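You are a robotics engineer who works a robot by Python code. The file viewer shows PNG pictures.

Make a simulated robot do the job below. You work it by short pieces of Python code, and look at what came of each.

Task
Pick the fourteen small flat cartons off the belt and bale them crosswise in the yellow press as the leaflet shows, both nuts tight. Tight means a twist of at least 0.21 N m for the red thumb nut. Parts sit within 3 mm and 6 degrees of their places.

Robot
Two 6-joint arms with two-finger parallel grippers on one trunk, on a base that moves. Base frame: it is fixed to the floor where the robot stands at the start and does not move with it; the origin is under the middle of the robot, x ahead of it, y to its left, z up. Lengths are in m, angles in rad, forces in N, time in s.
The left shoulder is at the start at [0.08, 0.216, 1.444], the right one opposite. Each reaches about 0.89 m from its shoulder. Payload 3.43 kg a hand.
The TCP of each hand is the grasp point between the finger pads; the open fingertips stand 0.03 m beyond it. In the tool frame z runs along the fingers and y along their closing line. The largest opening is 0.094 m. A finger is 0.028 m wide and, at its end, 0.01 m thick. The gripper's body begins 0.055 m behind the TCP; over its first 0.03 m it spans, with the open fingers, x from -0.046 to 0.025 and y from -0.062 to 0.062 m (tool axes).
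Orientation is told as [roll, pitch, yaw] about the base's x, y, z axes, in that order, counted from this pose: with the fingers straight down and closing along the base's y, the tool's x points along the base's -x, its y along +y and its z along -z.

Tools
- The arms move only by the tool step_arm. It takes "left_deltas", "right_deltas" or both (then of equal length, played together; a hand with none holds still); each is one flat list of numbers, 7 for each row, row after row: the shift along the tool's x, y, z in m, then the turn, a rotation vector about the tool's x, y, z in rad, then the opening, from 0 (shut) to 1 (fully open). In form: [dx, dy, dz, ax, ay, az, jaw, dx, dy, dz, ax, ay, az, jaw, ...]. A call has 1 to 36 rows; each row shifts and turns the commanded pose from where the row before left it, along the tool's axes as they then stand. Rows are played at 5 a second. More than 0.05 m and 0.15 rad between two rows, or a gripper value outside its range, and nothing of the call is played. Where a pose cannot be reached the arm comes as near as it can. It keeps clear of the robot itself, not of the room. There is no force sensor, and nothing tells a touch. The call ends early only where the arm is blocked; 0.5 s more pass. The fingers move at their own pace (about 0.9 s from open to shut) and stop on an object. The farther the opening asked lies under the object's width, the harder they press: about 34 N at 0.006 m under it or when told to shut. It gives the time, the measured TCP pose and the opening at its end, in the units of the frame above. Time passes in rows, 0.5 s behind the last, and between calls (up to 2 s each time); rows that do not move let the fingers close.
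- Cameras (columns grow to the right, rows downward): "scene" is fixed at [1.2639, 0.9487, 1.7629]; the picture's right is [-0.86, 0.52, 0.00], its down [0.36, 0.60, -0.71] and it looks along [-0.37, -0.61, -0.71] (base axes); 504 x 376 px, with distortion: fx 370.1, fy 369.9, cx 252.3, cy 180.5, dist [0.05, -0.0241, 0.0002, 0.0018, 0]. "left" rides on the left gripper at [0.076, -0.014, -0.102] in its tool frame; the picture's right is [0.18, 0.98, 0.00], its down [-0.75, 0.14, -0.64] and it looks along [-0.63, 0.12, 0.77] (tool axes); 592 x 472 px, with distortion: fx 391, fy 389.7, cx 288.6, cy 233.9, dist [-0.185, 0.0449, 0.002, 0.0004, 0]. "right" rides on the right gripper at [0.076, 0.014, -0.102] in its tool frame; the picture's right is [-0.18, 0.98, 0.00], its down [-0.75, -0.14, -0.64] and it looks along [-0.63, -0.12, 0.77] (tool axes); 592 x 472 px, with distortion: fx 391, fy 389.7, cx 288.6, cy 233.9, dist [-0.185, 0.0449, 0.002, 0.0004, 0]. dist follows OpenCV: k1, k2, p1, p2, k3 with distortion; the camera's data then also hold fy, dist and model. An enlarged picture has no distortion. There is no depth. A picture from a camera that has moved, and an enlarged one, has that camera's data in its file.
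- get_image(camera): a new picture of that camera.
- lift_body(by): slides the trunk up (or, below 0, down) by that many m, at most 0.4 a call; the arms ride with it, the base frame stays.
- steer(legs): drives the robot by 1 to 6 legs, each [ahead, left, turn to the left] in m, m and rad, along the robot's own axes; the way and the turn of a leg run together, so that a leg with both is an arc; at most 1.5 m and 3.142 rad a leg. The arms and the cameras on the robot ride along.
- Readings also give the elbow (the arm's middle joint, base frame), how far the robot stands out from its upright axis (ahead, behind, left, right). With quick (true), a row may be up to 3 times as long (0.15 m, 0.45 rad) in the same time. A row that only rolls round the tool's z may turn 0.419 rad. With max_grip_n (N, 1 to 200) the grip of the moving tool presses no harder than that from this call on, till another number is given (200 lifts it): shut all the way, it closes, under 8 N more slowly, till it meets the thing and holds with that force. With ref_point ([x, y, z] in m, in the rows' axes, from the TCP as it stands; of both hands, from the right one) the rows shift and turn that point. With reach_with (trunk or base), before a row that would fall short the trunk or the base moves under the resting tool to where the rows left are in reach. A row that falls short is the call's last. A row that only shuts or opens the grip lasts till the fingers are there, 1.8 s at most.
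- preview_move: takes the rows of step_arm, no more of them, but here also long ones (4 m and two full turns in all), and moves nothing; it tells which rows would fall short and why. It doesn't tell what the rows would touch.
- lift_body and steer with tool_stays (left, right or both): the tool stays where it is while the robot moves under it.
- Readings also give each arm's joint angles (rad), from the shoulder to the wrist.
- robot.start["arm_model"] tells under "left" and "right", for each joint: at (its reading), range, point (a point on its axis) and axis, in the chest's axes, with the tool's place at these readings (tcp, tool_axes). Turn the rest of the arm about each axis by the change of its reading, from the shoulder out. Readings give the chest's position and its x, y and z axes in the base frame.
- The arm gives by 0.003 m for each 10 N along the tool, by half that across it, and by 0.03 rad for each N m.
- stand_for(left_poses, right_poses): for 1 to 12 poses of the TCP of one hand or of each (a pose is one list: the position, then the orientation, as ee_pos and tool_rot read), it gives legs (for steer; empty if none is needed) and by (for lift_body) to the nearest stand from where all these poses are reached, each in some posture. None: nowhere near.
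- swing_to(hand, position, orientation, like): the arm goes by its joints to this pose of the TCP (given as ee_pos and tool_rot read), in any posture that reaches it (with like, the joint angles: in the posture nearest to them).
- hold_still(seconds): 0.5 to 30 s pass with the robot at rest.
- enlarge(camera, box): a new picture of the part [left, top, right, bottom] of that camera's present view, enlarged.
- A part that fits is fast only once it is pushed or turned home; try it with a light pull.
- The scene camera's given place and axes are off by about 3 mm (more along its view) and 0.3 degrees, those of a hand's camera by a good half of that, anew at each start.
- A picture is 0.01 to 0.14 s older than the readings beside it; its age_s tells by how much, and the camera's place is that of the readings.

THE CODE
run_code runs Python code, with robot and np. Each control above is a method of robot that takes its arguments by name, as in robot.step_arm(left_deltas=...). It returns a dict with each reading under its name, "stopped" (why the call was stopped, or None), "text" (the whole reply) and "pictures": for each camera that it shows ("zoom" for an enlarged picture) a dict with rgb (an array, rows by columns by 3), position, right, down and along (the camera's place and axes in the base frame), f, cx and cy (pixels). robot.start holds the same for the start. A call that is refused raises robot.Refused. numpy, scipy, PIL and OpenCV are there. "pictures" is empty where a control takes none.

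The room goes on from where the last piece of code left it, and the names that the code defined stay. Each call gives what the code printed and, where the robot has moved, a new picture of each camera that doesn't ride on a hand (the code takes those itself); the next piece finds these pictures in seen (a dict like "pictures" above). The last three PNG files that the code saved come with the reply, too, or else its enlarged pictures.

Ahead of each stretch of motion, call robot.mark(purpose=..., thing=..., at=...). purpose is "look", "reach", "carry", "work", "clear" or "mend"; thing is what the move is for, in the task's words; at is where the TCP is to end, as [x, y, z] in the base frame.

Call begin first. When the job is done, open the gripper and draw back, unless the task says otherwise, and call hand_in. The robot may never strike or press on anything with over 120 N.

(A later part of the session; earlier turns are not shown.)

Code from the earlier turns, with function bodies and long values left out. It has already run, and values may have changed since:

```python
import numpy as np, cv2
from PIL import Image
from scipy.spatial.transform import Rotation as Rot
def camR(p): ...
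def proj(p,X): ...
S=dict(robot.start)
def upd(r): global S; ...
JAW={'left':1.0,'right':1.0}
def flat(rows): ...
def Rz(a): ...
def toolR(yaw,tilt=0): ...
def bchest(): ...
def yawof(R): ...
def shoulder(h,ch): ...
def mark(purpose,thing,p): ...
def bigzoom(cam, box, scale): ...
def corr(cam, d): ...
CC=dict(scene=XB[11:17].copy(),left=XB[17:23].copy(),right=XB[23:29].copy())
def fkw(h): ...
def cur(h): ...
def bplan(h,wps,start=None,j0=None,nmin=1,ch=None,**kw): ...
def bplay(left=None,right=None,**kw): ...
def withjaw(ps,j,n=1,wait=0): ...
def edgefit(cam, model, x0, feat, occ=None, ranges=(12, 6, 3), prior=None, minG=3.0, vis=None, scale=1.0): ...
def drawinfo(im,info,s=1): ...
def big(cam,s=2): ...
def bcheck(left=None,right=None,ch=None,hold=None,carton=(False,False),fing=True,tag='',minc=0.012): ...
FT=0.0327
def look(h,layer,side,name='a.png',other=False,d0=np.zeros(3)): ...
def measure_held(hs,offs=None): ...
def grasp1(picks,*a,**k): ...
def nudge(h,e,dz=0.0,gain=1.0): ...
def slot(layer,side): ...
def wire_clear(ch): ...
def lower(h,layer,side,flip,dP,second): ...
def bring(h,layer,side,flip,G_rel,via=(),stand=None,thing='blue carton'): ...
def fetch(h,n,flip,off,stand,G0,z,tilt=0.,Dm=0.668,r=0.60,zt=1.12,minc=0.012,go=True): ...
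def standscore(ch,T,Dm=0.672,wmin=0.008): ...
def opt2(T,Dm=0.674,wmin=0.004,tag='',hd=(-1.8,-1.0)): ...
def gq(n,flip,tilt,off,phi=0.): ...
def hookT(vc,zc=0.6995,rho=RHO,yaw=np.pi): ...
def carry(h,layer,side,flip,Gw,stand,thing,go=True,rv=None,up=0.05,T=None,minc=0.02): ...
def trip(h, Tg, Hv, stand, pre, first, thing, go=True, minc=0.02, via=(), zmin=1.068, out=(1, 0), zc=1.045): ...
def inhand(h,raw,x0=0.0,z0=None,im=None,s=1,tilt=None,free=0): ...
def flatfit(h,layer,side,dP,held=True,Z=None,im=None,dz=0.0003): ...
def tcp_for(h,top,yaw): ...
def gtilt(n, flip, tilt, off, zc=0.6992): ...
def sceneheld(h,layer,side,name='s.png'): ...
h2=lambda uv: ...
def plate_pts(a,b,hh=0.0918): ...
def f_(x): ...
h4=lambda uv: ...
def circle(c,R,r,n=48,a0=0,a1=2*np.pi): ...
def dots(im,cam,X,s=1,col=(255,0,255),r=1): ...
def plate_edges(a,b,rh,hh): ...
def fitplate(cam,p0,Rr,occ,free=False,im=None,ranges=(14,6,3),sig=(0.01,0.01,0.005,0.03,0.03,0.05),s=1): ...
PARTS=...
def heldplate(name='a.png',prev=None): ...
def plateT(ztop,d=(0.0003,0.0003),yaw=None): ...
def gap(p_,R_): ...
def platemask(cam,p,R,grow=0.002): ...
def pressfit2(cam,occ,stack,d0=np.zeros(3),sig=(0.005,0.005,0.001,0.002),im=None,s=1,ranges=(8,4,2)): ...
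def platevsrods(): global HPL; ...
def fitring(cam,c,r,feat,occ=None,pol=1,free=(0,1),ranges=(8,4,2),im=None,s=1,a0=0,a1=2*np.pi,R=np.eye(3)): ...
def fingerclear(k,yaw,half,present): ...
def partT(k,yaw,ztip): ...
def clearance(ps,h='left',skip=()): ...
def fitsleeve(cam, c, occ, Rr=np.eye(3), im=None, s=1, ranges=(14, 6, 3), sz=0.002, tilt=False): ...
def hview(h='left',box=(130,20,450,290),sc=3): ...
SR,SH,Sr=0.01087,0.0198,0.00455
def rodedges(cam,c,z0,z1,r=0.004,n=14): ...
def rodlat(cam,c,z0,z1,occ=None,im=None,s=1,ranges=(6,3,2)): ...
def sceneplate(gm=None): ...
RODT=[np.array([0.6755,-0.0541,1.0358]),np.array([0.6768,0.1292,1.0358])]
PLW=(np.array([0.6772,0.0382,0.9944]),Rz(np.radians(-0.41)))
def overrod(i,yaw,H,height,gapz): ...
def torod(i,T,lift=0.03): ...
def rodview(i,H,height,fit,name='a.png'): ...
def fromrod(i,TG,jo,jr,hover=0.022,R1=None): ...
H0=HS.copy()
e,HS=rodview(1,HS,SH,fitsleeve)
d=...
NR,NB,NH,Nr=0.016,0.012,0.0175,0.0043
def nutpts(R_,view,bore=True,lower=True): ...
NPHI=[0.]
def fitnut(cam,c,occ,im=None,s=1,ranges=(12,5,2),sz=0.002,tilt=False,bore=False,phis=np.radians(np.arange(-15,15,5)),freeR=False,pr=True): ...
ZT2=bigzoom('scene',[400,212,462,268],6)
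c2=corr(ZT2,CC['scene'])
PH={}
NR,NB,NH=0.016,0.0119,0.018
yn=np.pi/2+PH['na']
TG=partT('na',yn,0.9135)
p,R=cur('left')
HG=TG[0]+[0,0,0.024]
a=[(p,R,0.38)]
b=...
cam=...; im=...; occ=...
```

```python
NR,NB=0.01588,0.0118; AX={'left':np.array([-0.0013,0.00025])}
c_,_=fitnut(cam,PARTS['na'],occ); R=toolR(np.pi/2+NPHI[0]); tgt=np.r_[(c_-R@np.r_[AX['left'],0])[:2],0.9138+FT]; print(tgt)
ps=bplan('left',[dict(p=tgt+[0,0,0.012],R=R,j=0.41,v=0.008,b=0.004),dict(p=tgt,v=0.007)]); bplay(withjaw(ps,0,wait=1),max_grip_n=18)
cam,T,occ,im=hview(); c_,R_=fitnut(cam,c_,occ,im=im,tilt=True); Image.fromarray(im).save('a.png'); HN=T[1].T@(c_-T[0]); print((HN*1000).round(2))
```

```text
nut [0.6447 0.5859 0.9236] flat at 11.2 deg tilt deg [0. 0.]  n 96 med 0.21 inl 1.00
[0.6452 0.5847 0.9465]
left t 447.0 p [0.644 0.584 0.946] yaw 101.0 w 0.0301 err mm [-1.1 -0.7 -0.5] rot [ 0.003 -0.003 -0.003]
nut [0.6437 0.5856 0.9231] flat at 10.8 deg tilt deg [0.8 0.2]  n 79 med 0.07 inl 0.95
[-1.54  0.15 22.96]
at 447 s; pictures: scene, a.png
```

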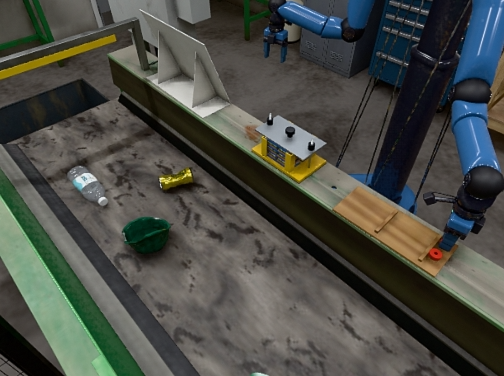

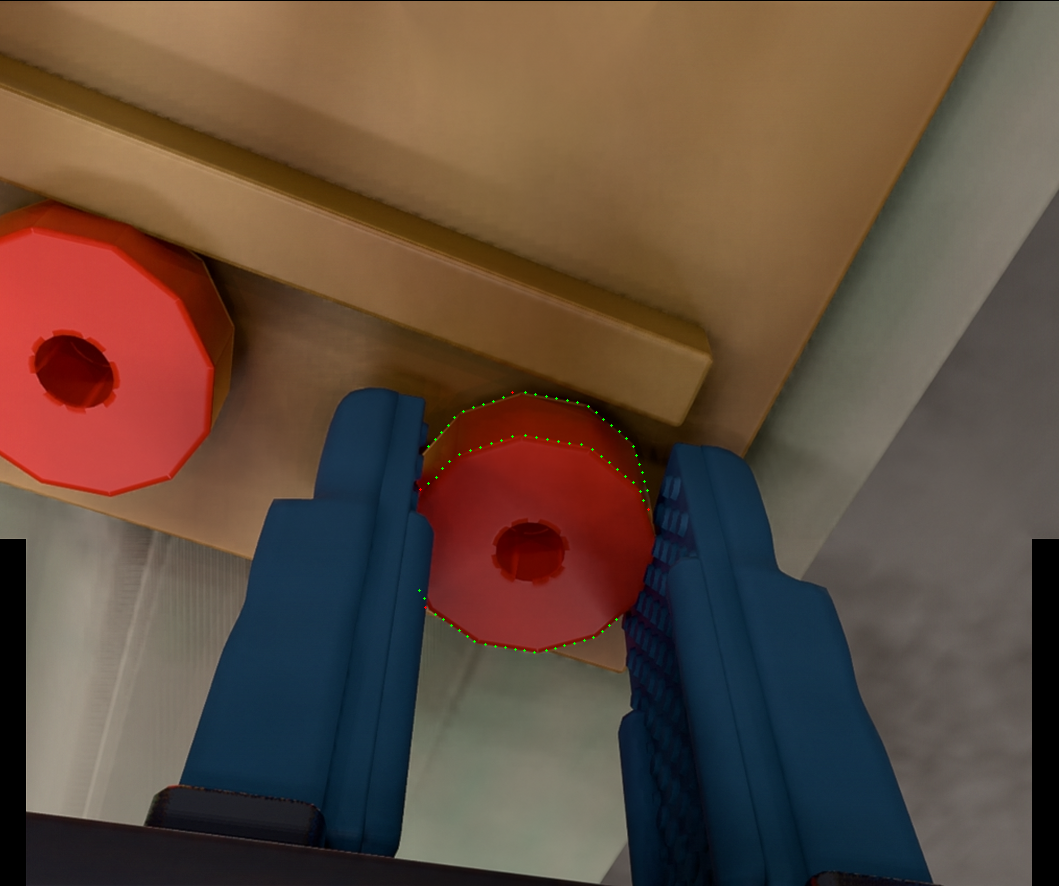

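```python
def hullmask(cam,X):
    m=np.zeros(cam['rgb'].shape[:2],np.uint8); k=((X-cam['position'])@camR(cam))[:,2]>0.01
    if k.sum()>2: cv2.fillConvexPoly(m,cv2.convexHull(np.clip(proj(cam,X[k]),-5000,5000).astype(np.int32)),1)
    return m
def cyl(c,r,z0,z1): return np.vstack([circle(np.r_[c[:2],z],np.eye(3),r,24)[0] for z in(z0,z1)])
def nutview(i,H,h='left',name='a.png',scene=True,held=True,phis=None):
    cam,T,occ,im=hview(h,box=(0,0,592,300),sc=2.5); c0_=T[0]+T[1]@H if held else H
    tipm=hullmask(cam,cyl(RODT[i],0.0055,c0_[2],max(c0_[2],1.037)))
    kw_={} if phis is None else dict(phis=phis)
    c_,R_=fitnut(cam,c0_,occ|tipm,im=im,tilt=True,ranges=(16,6,2),**kw_); H2=T[1].T@(c_-T[0])
    for X in(cyl(c_,0.018,c_[2]-NH,c_[2]),cyl(PLW[0],0.019,0.995,1.026),cyl(RODT[1-i],0.019,0.995,1.06),cyl(RODT[i],0.014,0.993,1.036)): occ=occ|hullmask(cam,X)
    p,R,x=fitplate(cam,PLW[0],PLW[1],occ,im=im,ranges=(22,8,3),sig=(0.01,0.01,0.002,0.001,0.001,0.002))
    r0=p+R@(PLW[1].T@(np.r_[RODT[i][:2],PLW[0][2]]-PLW[0]))+[0,0,0.0414]; bot=c_-NH*R_[:,2]
    print('rod tip',r0.round(4),'| nut in hand mm',(H2*1000).round(2),'| nut bottom - tip mm',((bot-r0)*1000).round(2),'| top above plate mm %.2f'%((c_[2]-p[2])*1000))
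    Image.fromarray(im).save(name)
    if scene: Zs=bigzoom('scene',[250,85,334,148],6); Image.fromarray(big(Zs)).save('s.png')
    return bot-r0,H2
az=np.arctan2(*(RODT[0][:2]-shoulder('left',bchest())[:2])[::-1]); y0=az+2.885; print(np.degrees(az),np.degrees(y0))
T=overrod(0,y0,HN,NH,0.003); ps=torod(0,T); print(T[0]); print(np.array([p_ for p_,R_,j_ in ps]).round(3).T); print(clearance(ps[2:]))
if bcheck(ps,fing=False):
    mark('carry','red thumb nut',T[0]); bplay(ps); e,HN=nutview(0,HN); print(S['left_joint angles'])
```

```text
-39.227718532657256 126.07060536258524
[ 0.674  -0.054   1.0798]
[[ 0.644  0.645  0.653  0.667  0.682  0.697  0.712  0.725  0.733  0.735  0.735  0.735  0.735  0.734  0.729  0.72   0.708  0.695  0.683  0.675  0.674  0.674]
 [ 0.584  0.581  0.562  0.527  0.49   0.453  0.416  0.379  0.339  0.299  0.258  0.218  0.177  0.136  0.098  0.064  0.032  0.    -0.031 -0.051 -0.054 -0.054]
 [ 0.957  0.972  0.983  0.994  1.005  1.016  1.028  1.038  1.048  1.056  1.063  1.07   1.077  1.084  1.088  1.09   1.091  1.091  1.091  1.09   1.085  1.08 ]]
(np.float64(0.0091), 'rod1', 19)
 left rows 22 clear 0.081 tray/40 D 0.626 q1 -0.47..0.77 q2max 0.74 q6min -1.91 q7 1.21..2.89 
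 right rows 1 clear 0.318 ledge/27 D 0.468 q1 0.96..0.96 q2max -0.02 q6min -1.84 q7 -1.40..-1.40 
 arm to arm 0.282 OK
left t 451.8 p [ 0.6757 -0.0531  1.0827] yaw 126.3 w 0.0301 err mm [1.7 0.9 2.9] rot [-0.005 -0.002  0.003]
nut [ 0.6744 -0.0518  1.0594] flat at 5.6 deg tilt deg [-0.6 -0.2]  n 81 med 0.10 inl 0.90
plate [0.6745 0.0387 0.994 ] deg [ 0.01 -0.01 -0.31]  n 47 med 0.09 inl 1.00
rod tip [ 0.673  -0.0536  1.0354] | nut in hand mm [-1.9   0.21 23.33] | nut bottom - tip mm [1.49 1.61 5.96] | top above plate mm 65.35
[-0.473, 0.735, 0.0, 1.052, 0.003, -1.782, 2.889]
at 452 s; pictures: scene, a.png, s.png
```

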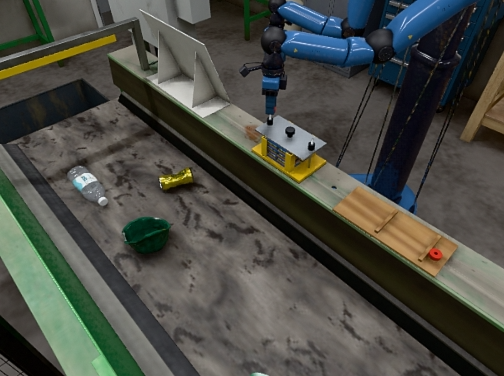

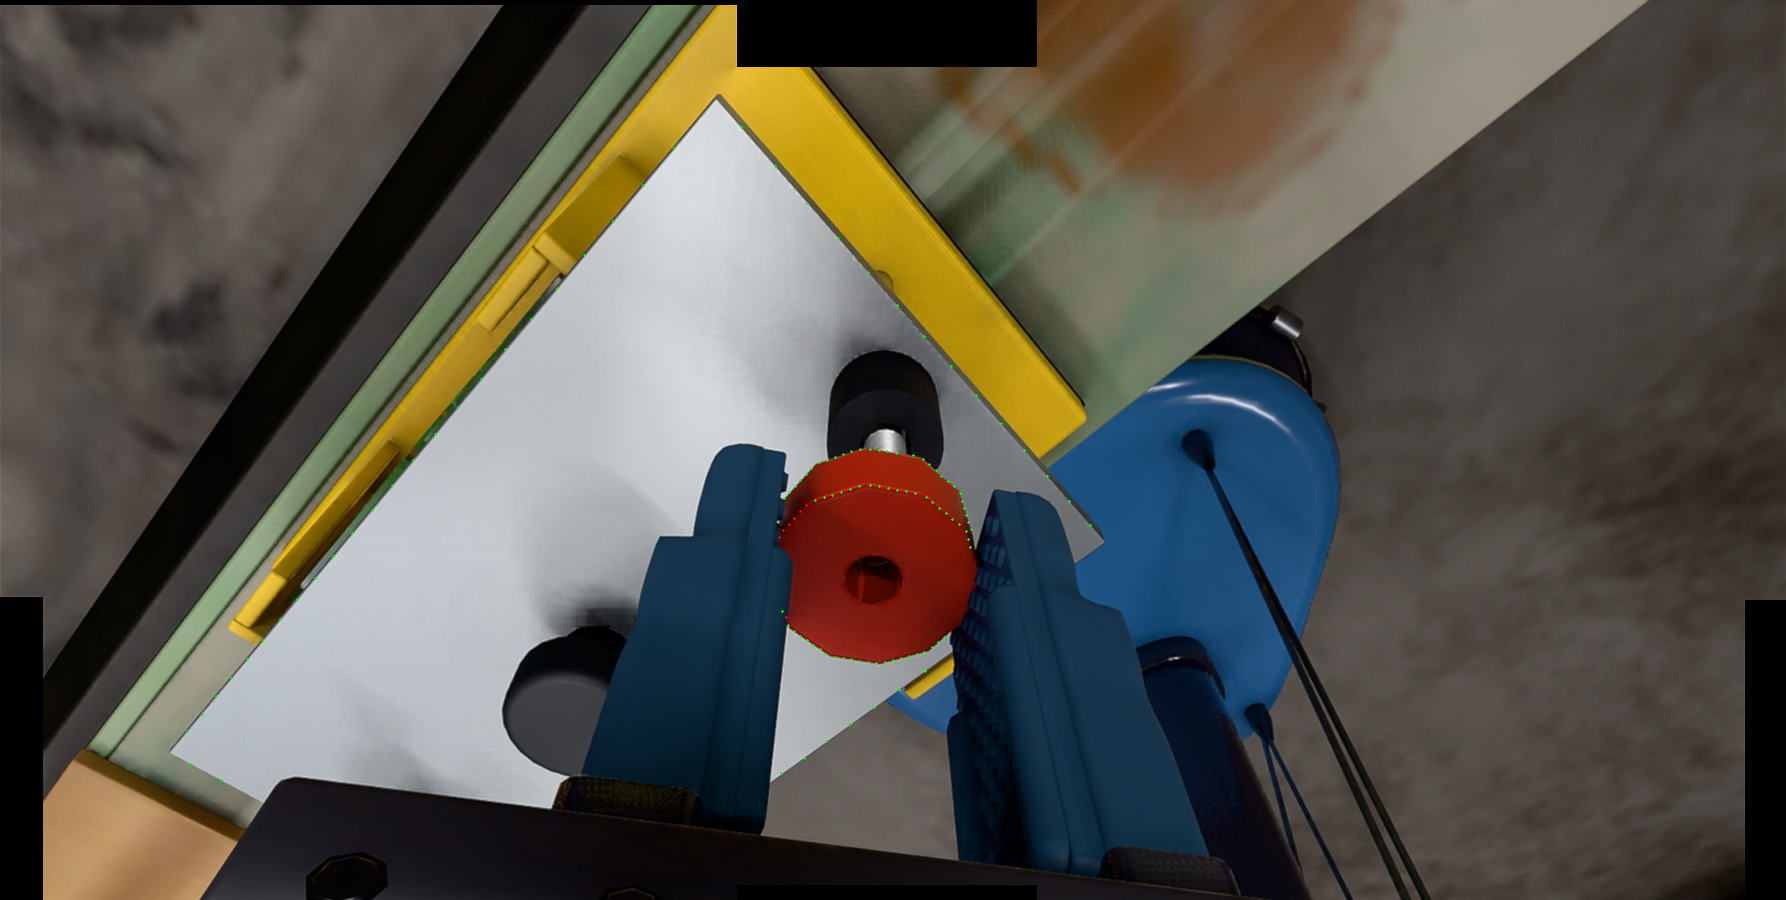

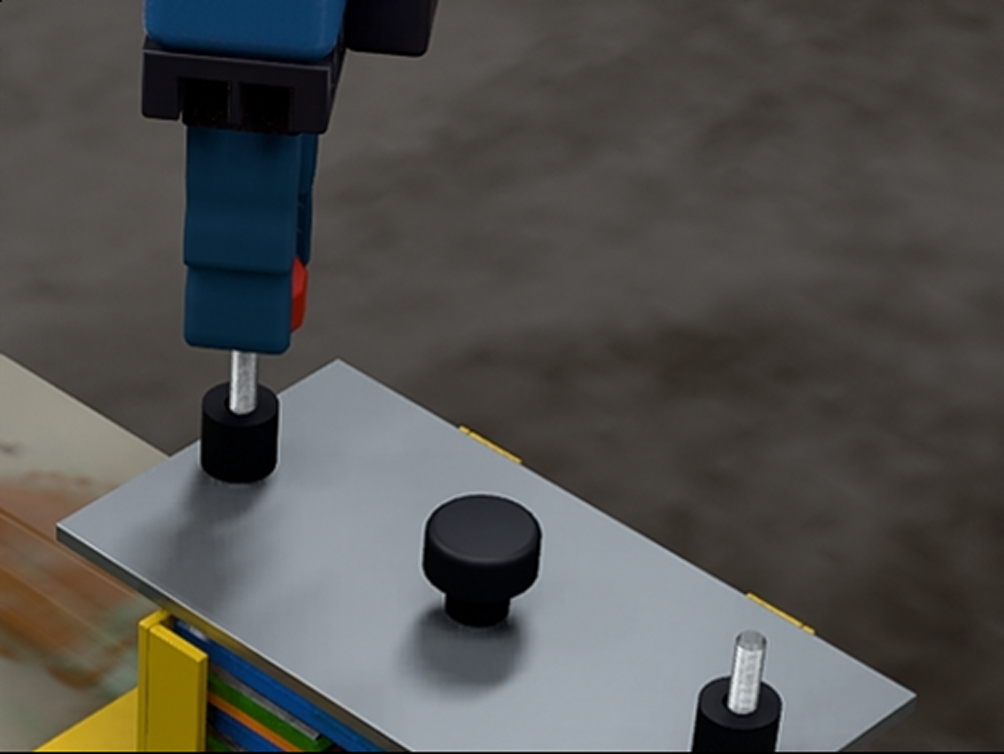

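```python
p,R=cur('left'); d=np.r_[-0.9*e[:2],0]; Rn=toolR(yawof(R))
bplay([(p+d*t+[0,0,-z],Rn,0.0) for t,z in((0.6,0.0015),(1,0.0032),(1,0.0045))]); e,HN=nutview(0,HN)
```

```text
left t 452.8 p [ 0.675  -0.0553  1.0778] yaw 126.3 w 0.0301 err mm [ 0.7 -0.7 -0.4] rot [ 0.002  0.005 -0.   ]
nut [ 0.6737 -0.0538  1.0546] flat at 5.5 deg tilt deg [-0.3  0.1]  n 80 med 0.12 inl 0.91
plate [0.6748 0.0392 0.9941] deg [-0.   -0.   -0.31]  n 47 med 0.09 inl 1.00
rod tip [ 0.6732 -0.0531  1.0355] | nut in hand mm [-1.85  0.19 23.24] | nut bottom - tip mm [ 0.4  -0.85  1.15] | top above plate mm 60.55
at 453 s; pictures: scene, a.png, s.png
```

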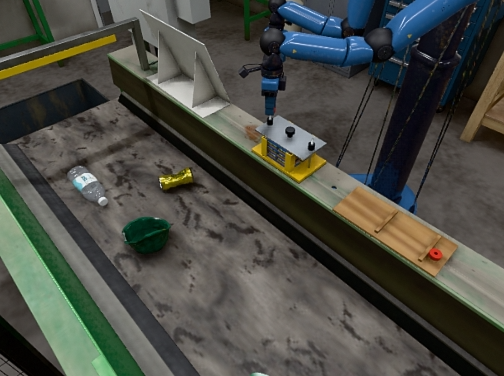

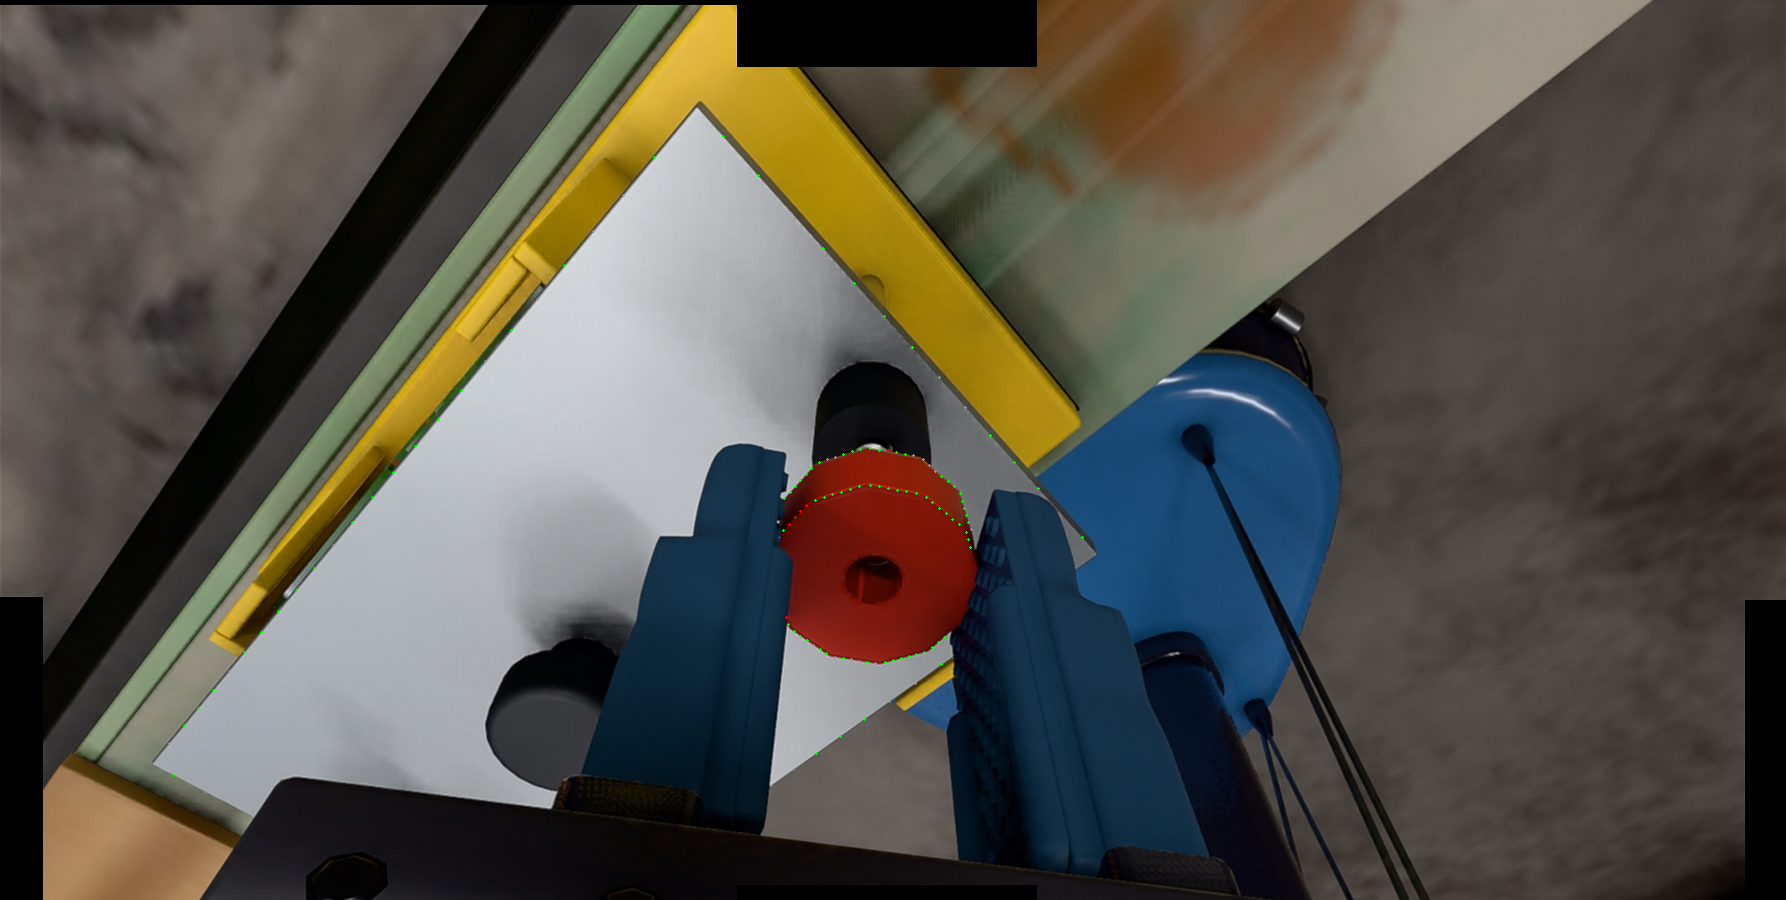

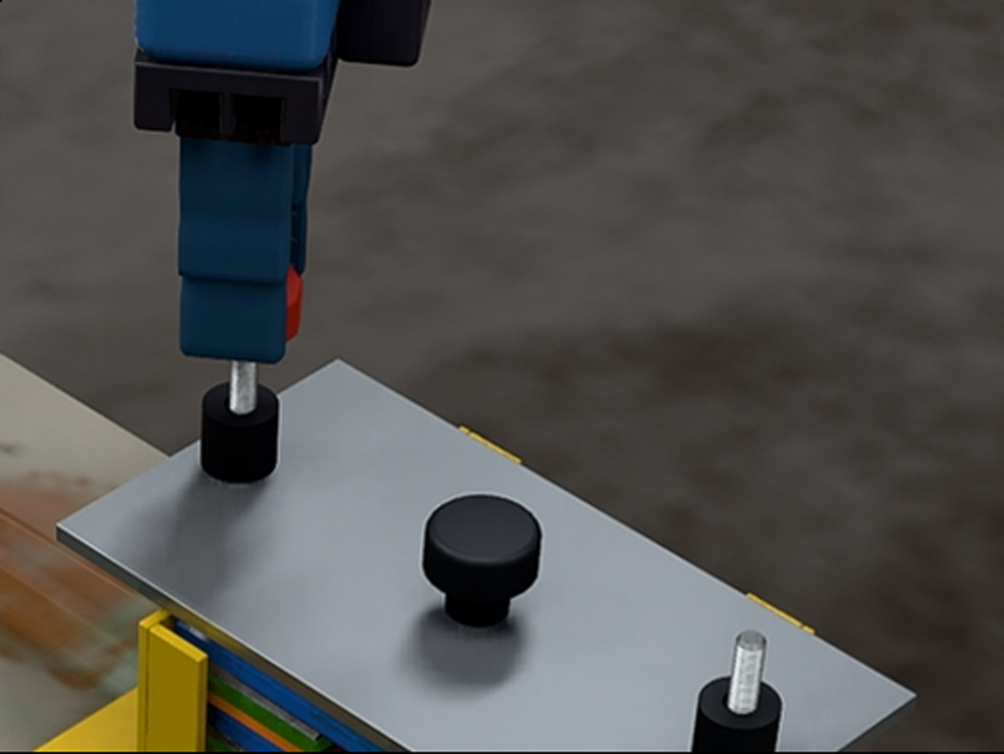

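```python
p,R=cur('left'); d=np.r_[-0.8*e[:2],0]
bplay([(p+d+[0,0,-z],R,0.0) for z in(0.0004,0.0015,0.003,0.0043)]); e,HN=nutview(0,HN)
```

```text
left t 453.7 p [ 0.675  -0.0545  1.0741] yaw 126.2 w 0.0301 err mm [0.3 0.1 0.5] rot [ 0.001  0.001 -0.001]
nut [ 0.6738 -0.0532  1.0513] flat at 5.6 deg tilt deg [-0.6  0.2]  n 73 med 0.18 inl 0.92
plate [0.6749 0.0394 0.9938] deg [ 0.01 -0.01 -0.38]  n 46 med 0.10 inl 1.00
rod tip [ 0.6733 -0.0529  1.0351] | nut in hand mm [-1.59  0.11 22.8 ] | nut bottom - tip mm [ 0.51 -0.51 -1.84] | top above plate mm 57.54
at 454 s; pictures: scene, a.png, s.png
```

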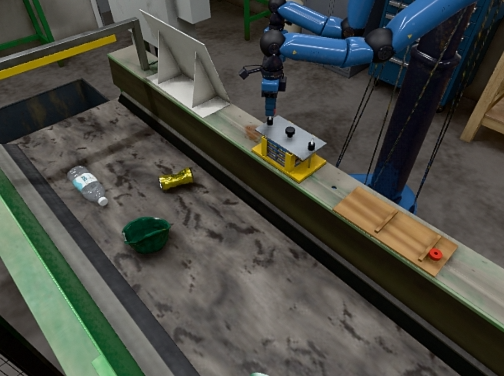

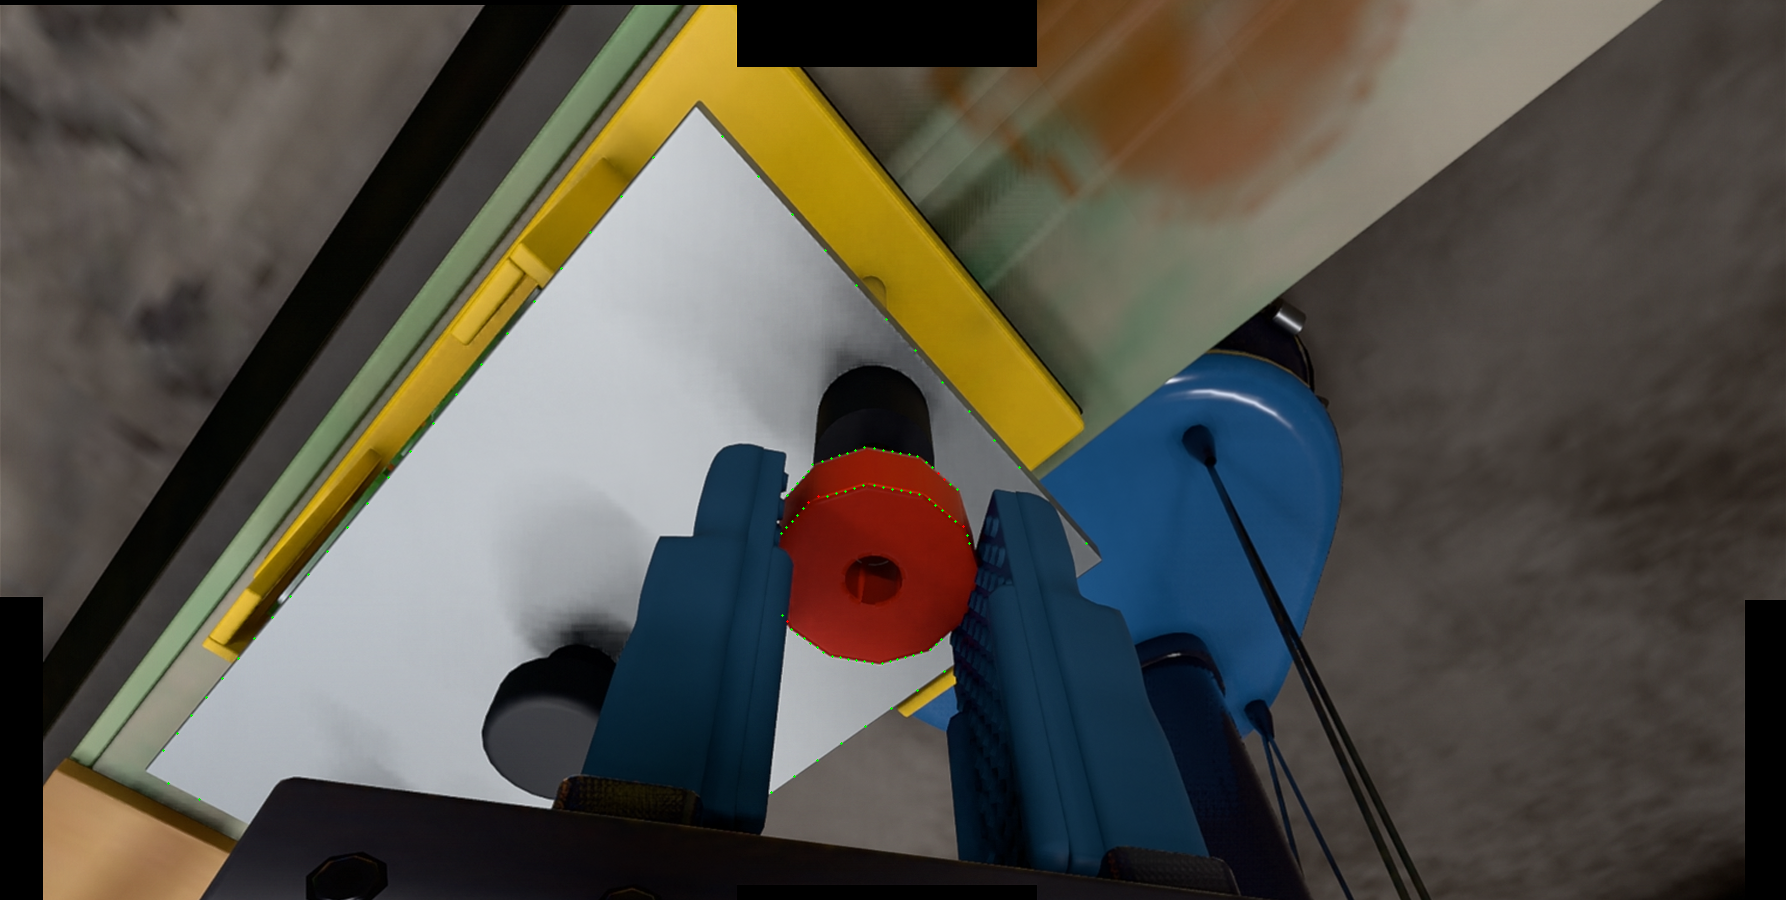

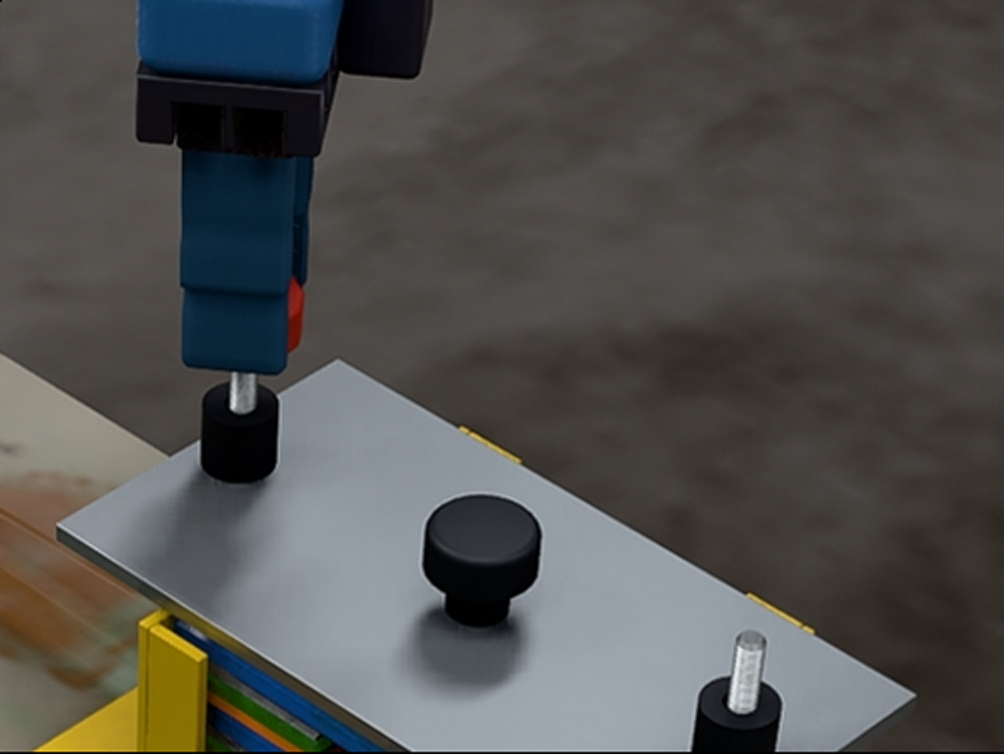

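```python
p,R=cur('left'); d=np.r_[-0.5*e[:2],0]
bplay([(p+d+[0,0,-z],R,0.0) for z in(0.001,0.002,0.003)]); e,HN=nutview(0,HN,phis=[NPHI[0]])
```

```text
left t 454.6 p [ 0.6749 -0.0543  1.0701] yaw 126.2 w 0.0301 err mm [ 0.2 -0.1 -1. ] rot [-0.  0.  0.]
nut [ 0.6737 -0.053   1.0472] flat at 5.6 deg tilt deg [-0.7  0.2]  n 75 med 0.18 inl 0.87
plate [0.6747 0.0396 0.9937] deg [ 0.01 -0.01 -0.36]  n 46 med 0.12 inl 1.00
rod tip [ 0.6731 -0.0527  1.0351] | nut in hand mm [-1.64  0.16 22.89] | nut bottom - tip mm [ 0.5  -0.5  -5.82] | top above plate mm 53.56
at 455 s; pictures: scene, a.png, s.png
```

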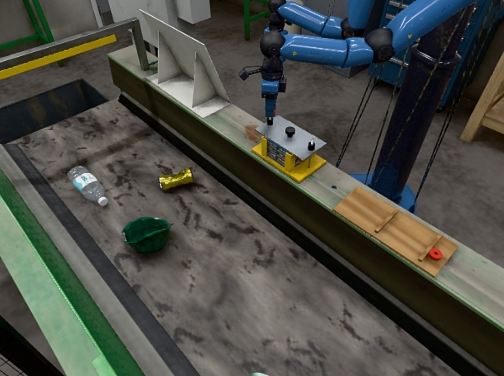

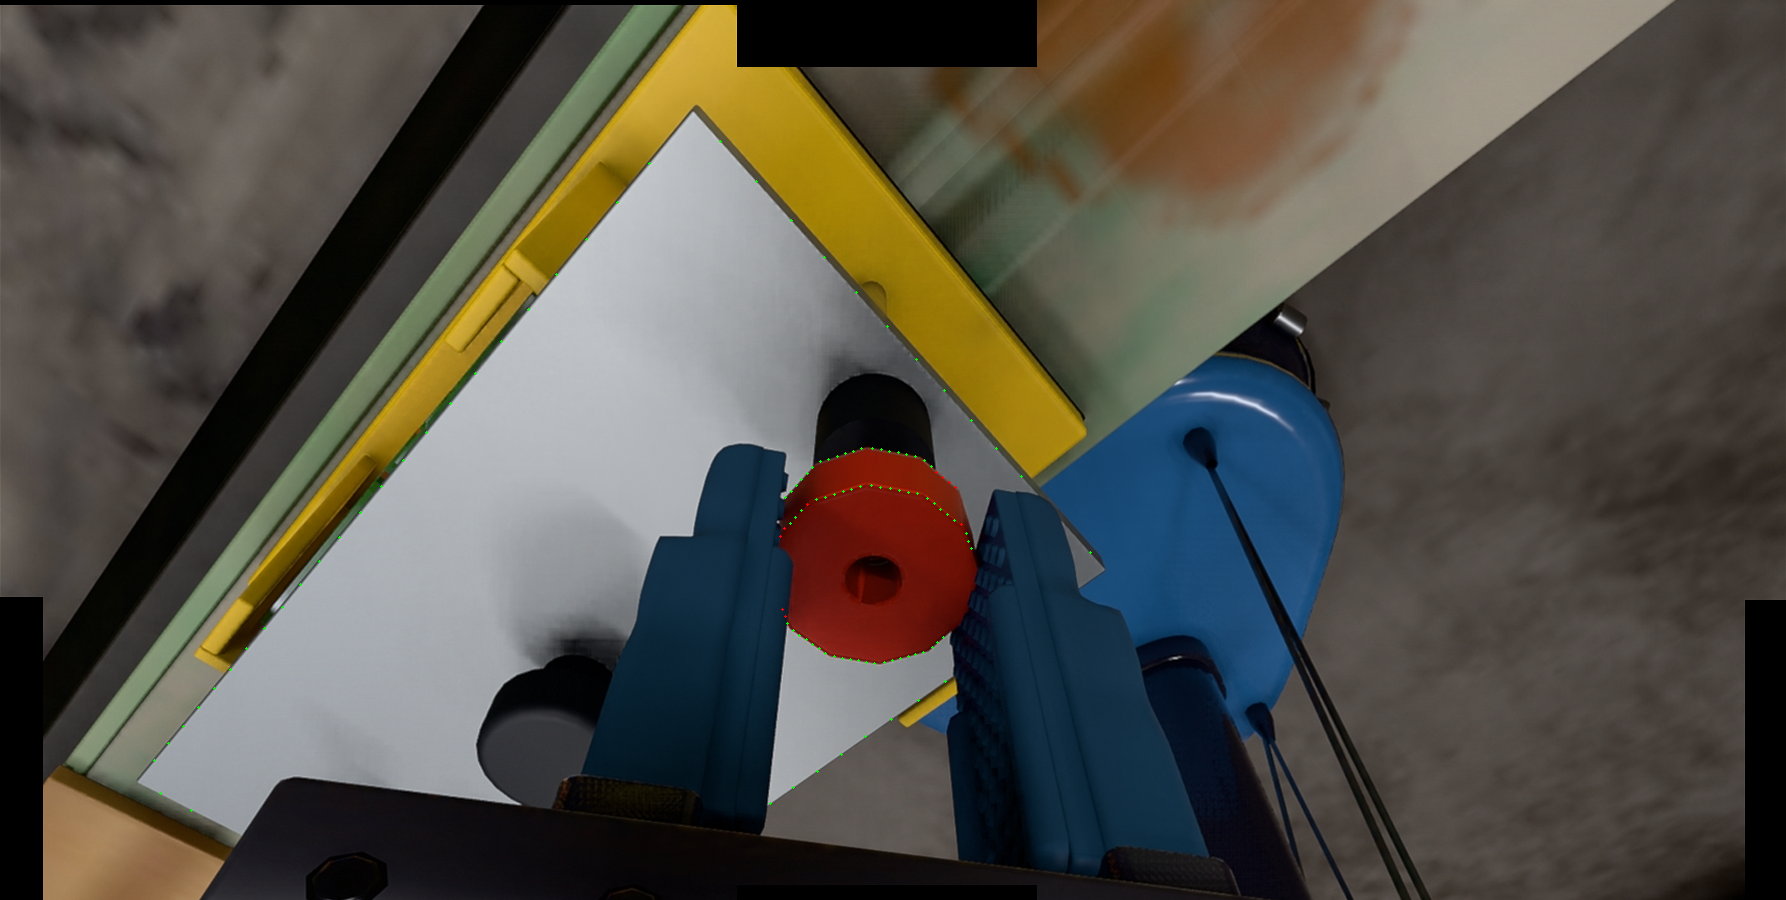

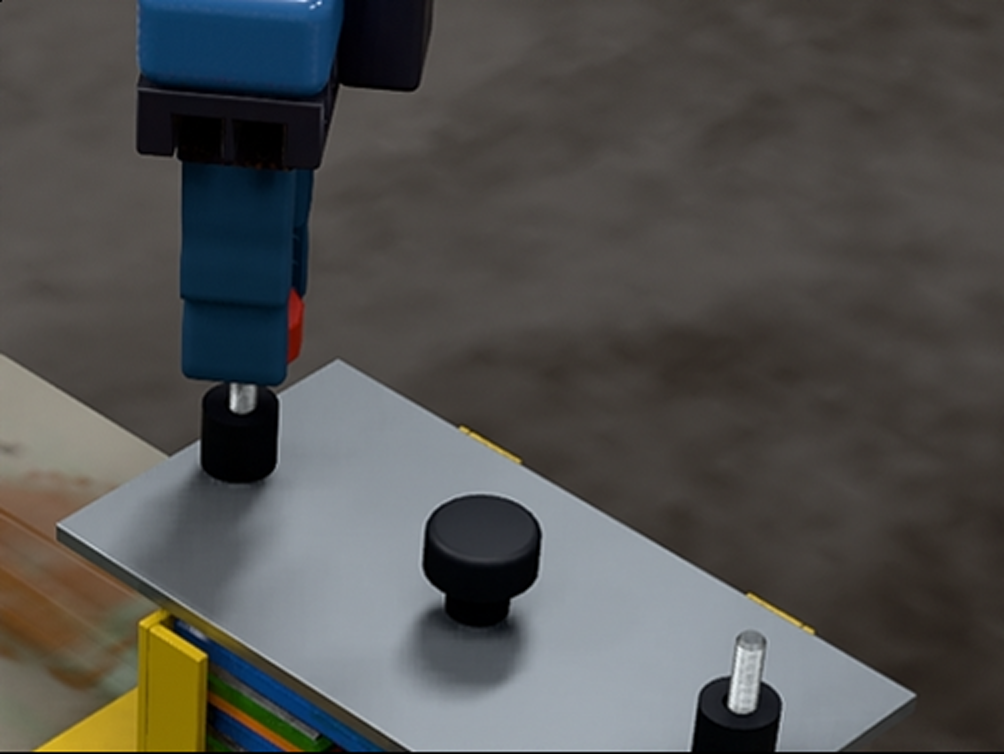

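```python
for k in range(3):
    p,R=cur('left'); z0=e[2]
    bplay([(p+[0,0,-z],R,0.0) for z in(0.0015,0.003,0.004)]); e,HN=nutview(0,HN,phis=[NPHI[0]])
    if z0-e[2]<0.0028: break
```

```text
left t 455.5 p [ 0.6745 -0.054   1.067 ] yaw 126.2 w 0.0301 err mm [-0.4  0.3  0.9] rot [-0.002 -0.001 -0.   ]
nut [ 0.6733 -0.0528  1.0442] flat at 5.6 deg tilt deg [-0.7  0. ]  n 75 med 0.18 inl 0.89
plate [0.6748 0.0394 0.9942] deg [ 0.01 -0.01 -0.37]  n 47 med 0.12 inl 1.00
rod tip [ 0.6732 -0.0529  1.0356] | nut in hand mm [-1.62  0.15 22.85] | nut bottom - tip mm [ 0.1  -0.07 -9.42] | top above plate mm 49.96
left t 456.3 p [ 0.6744 -0.0543  1.0631] yaw 126.2 w 0.0301 err mm [-0.1 -0.3  0.1] rot [ 0.001  0.002 -0.   ]
nut [ 0.6731 -0.053   1.0402] flat at 5.6 deg tilt deg [-0.7  0.2]  n 74 med 0.18 inl 0.88
plate [0.6741 0.0392 0.9942] deg [ 0.02 -0.01 -0.36]  n 45 med 0.11 inl 1.00
rod tip [ 0.6725 -0.0531  1.0355] | nut in hand mm [-1.63  0.16 22.87] | nut bottom - tip mm [  0.62  -0.09 -13.31] | top above plate mm 46.05
left t 457.4 p [ 0.6742 -0.0543  1.0603] yaw 126.3 w 0.0292 err mm [-0.2 -0.   1.2] rot [ 0.    -0.001  0.002]
nut [ 0.6734 -0.0536  1.0372] flat at 2.5 deg tilt deg [-0.5 -0.2]  n 69 med 0.15 inl 0.86
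plate [0.6746 0.0392 0.9942] deg [ 0.09 -0.01 -0.36]  n 46 med 0.09 inl 1.00
rod tip [ 0.673  -0.0531  1.0355] | nut in hand mm [-0.96  0.14 23.09] | nut bottom - tip mm [  0.49  -0.67 -16.25] | top above plate mm 43.01
at 457 s; pictures: scene, a.png, s.png
```

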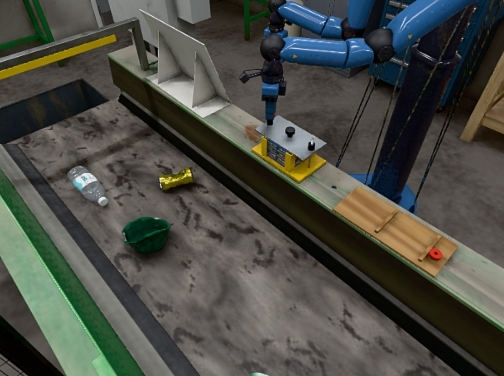

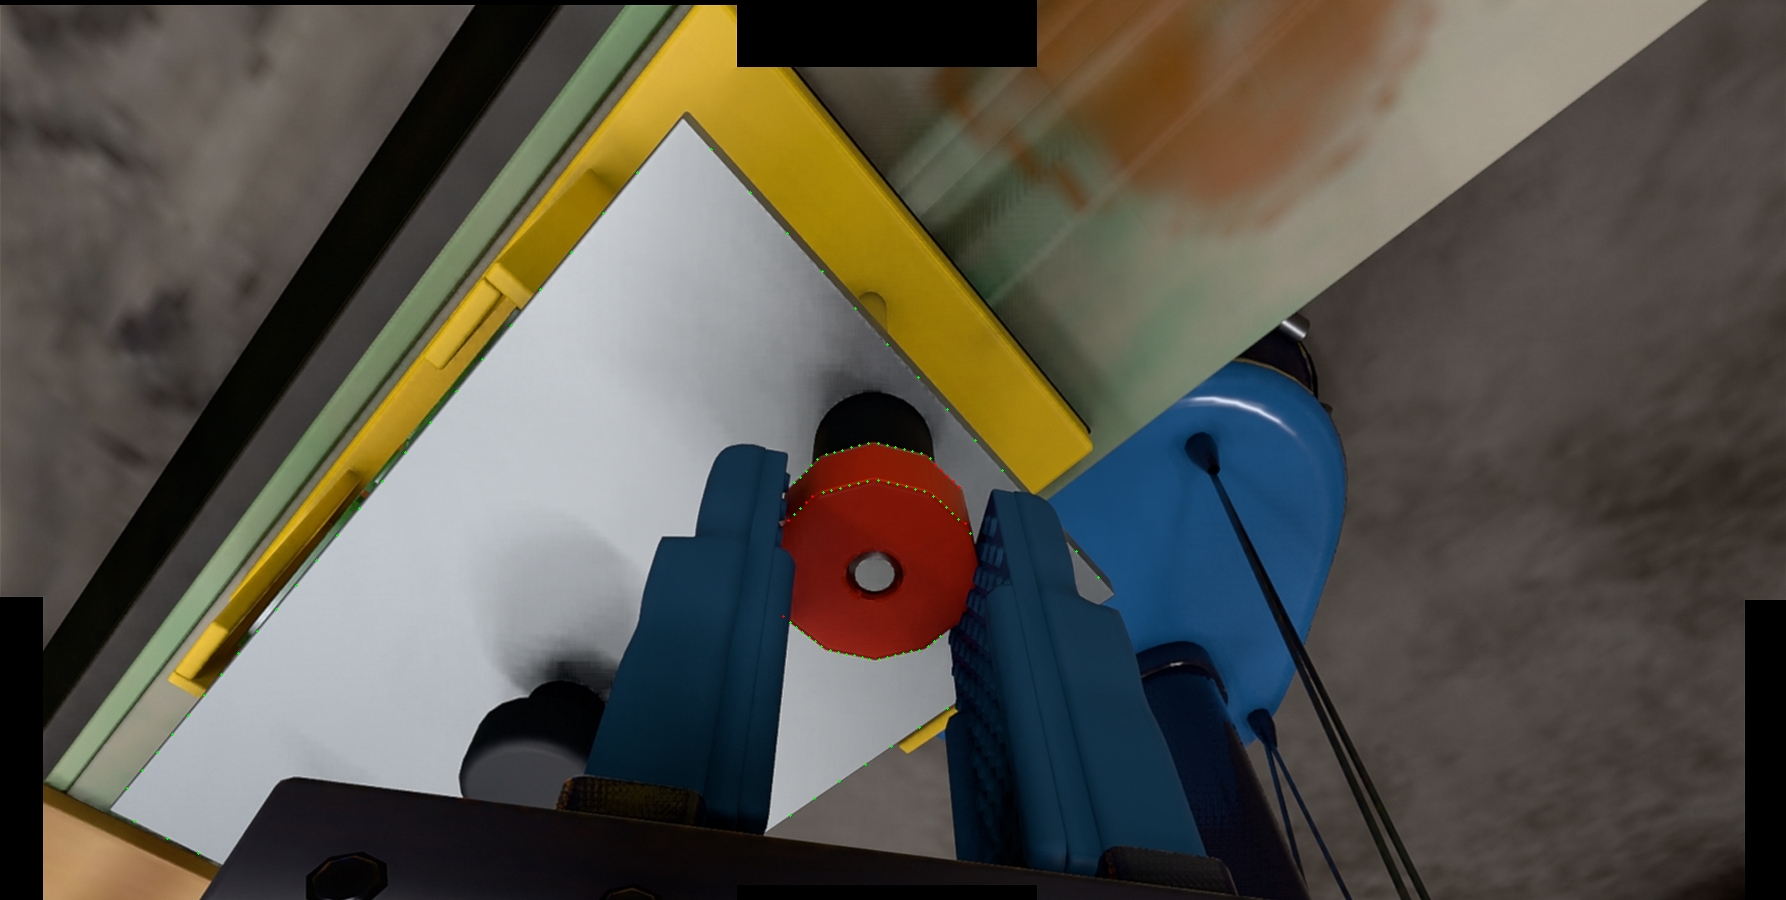

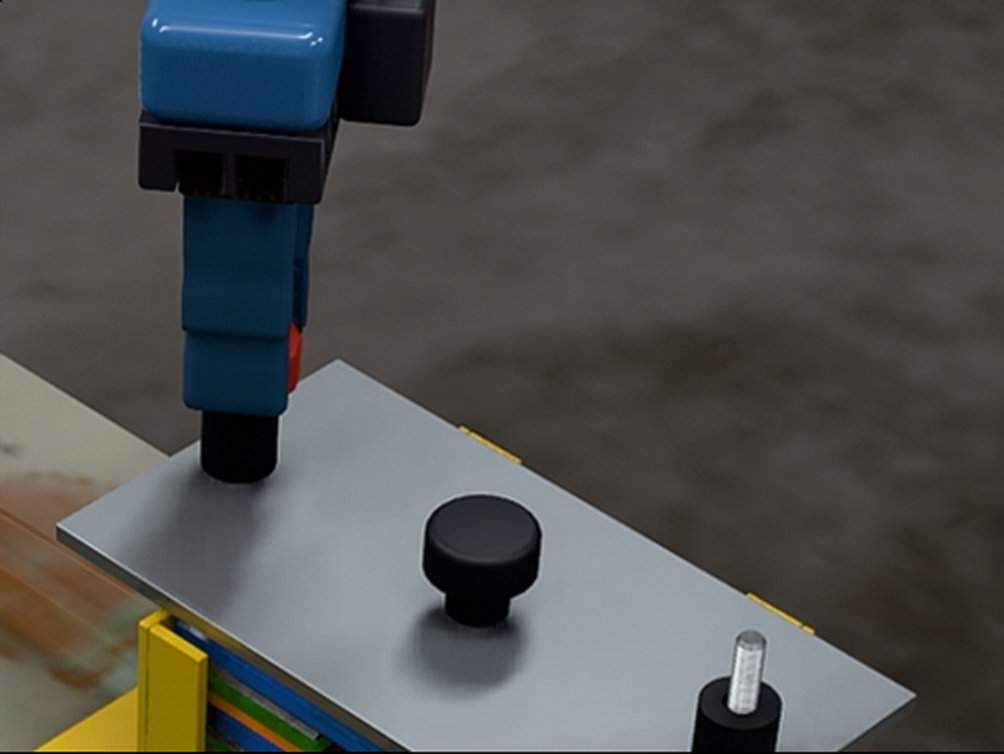

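```python
def rollrows(total,jaw,feed=0.0,wmax=0.41):
    n=int(np.ceil(abs(total)/wmax))+2; w=np.ones(n); w[[0,-1]]=0.3; w[[1,-2]]=0.7
    while abs(total)*w.max()/w.sum()>wmax: w=np.insert(w,2,1.)
    w/=w.sum(); return [[0,0,feed*x,0,0,total*x,jaw] for x in w]
def rows(h,R_,**kw):
    r=upd(robot.step_arm(**{h+'_deltas':flat(R_)},**kw)); JAW[h]=R_[-1][6]; p,R=cur(h)
    print(h,'t',S['time_s'],'p',p.round(4),'yaw %.1f'%np.degrees(yawof(R)),'q7',S[h+'_joint angles'][6],'w',S[h+'_gripper_width'],'stopped',r['stopped']); return r
ST=np.radians(330); mark('work','red thumb nut',cur('left')[0]-[0,0,0.005])
try: r=rows('left',rollrows(ST,0.0,0.00115))
except robot.Refused as ex:
    print('refused',ex); r=rows('left',[[0,0,0.0006,0,0,0.05,0]]+rollrows(ST-0.05,0.0))
print(r['text'][:200]); e,HN=nutview(0,HN)
```

```text
left t 461.2 p [ 0.6736 -0.0544  1.0586] yaw 156.1 q7 -2.869 w 0.0289 stopped None
time_s: 461.2
left_ee_pos: [0.6694, 0.0916, 1.0578]
left_tool_rot: [0.001, 0.0, 2.941]
left_gripper_width: 0.0289
left_joint angles: [-0.478, 0.731, 0.0, 0.983, 0.0, -1.714, -2.869]
left_elbow: [0.383
nut [ 0.6725 -0.0541  1.0354] flat at 0.4 deg tilt deg [0.5 0.9]  n 68 med 0.08 inl 0.88
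plate [0.6749 0.0385 0.9952] deg [ 0.    0.   -0.43]  n 33 med 0.20 inl 0.85
rod tip [ 0.6731 -0.0538  1.0366] | nut in hand mm [-1.07  0.17 23.24] | nut bottom - tip mm [ -0.88  -0.12 -19.17] | top above plate mm 40.23
at 461 s; pictures: scene, a.png, s.png
```

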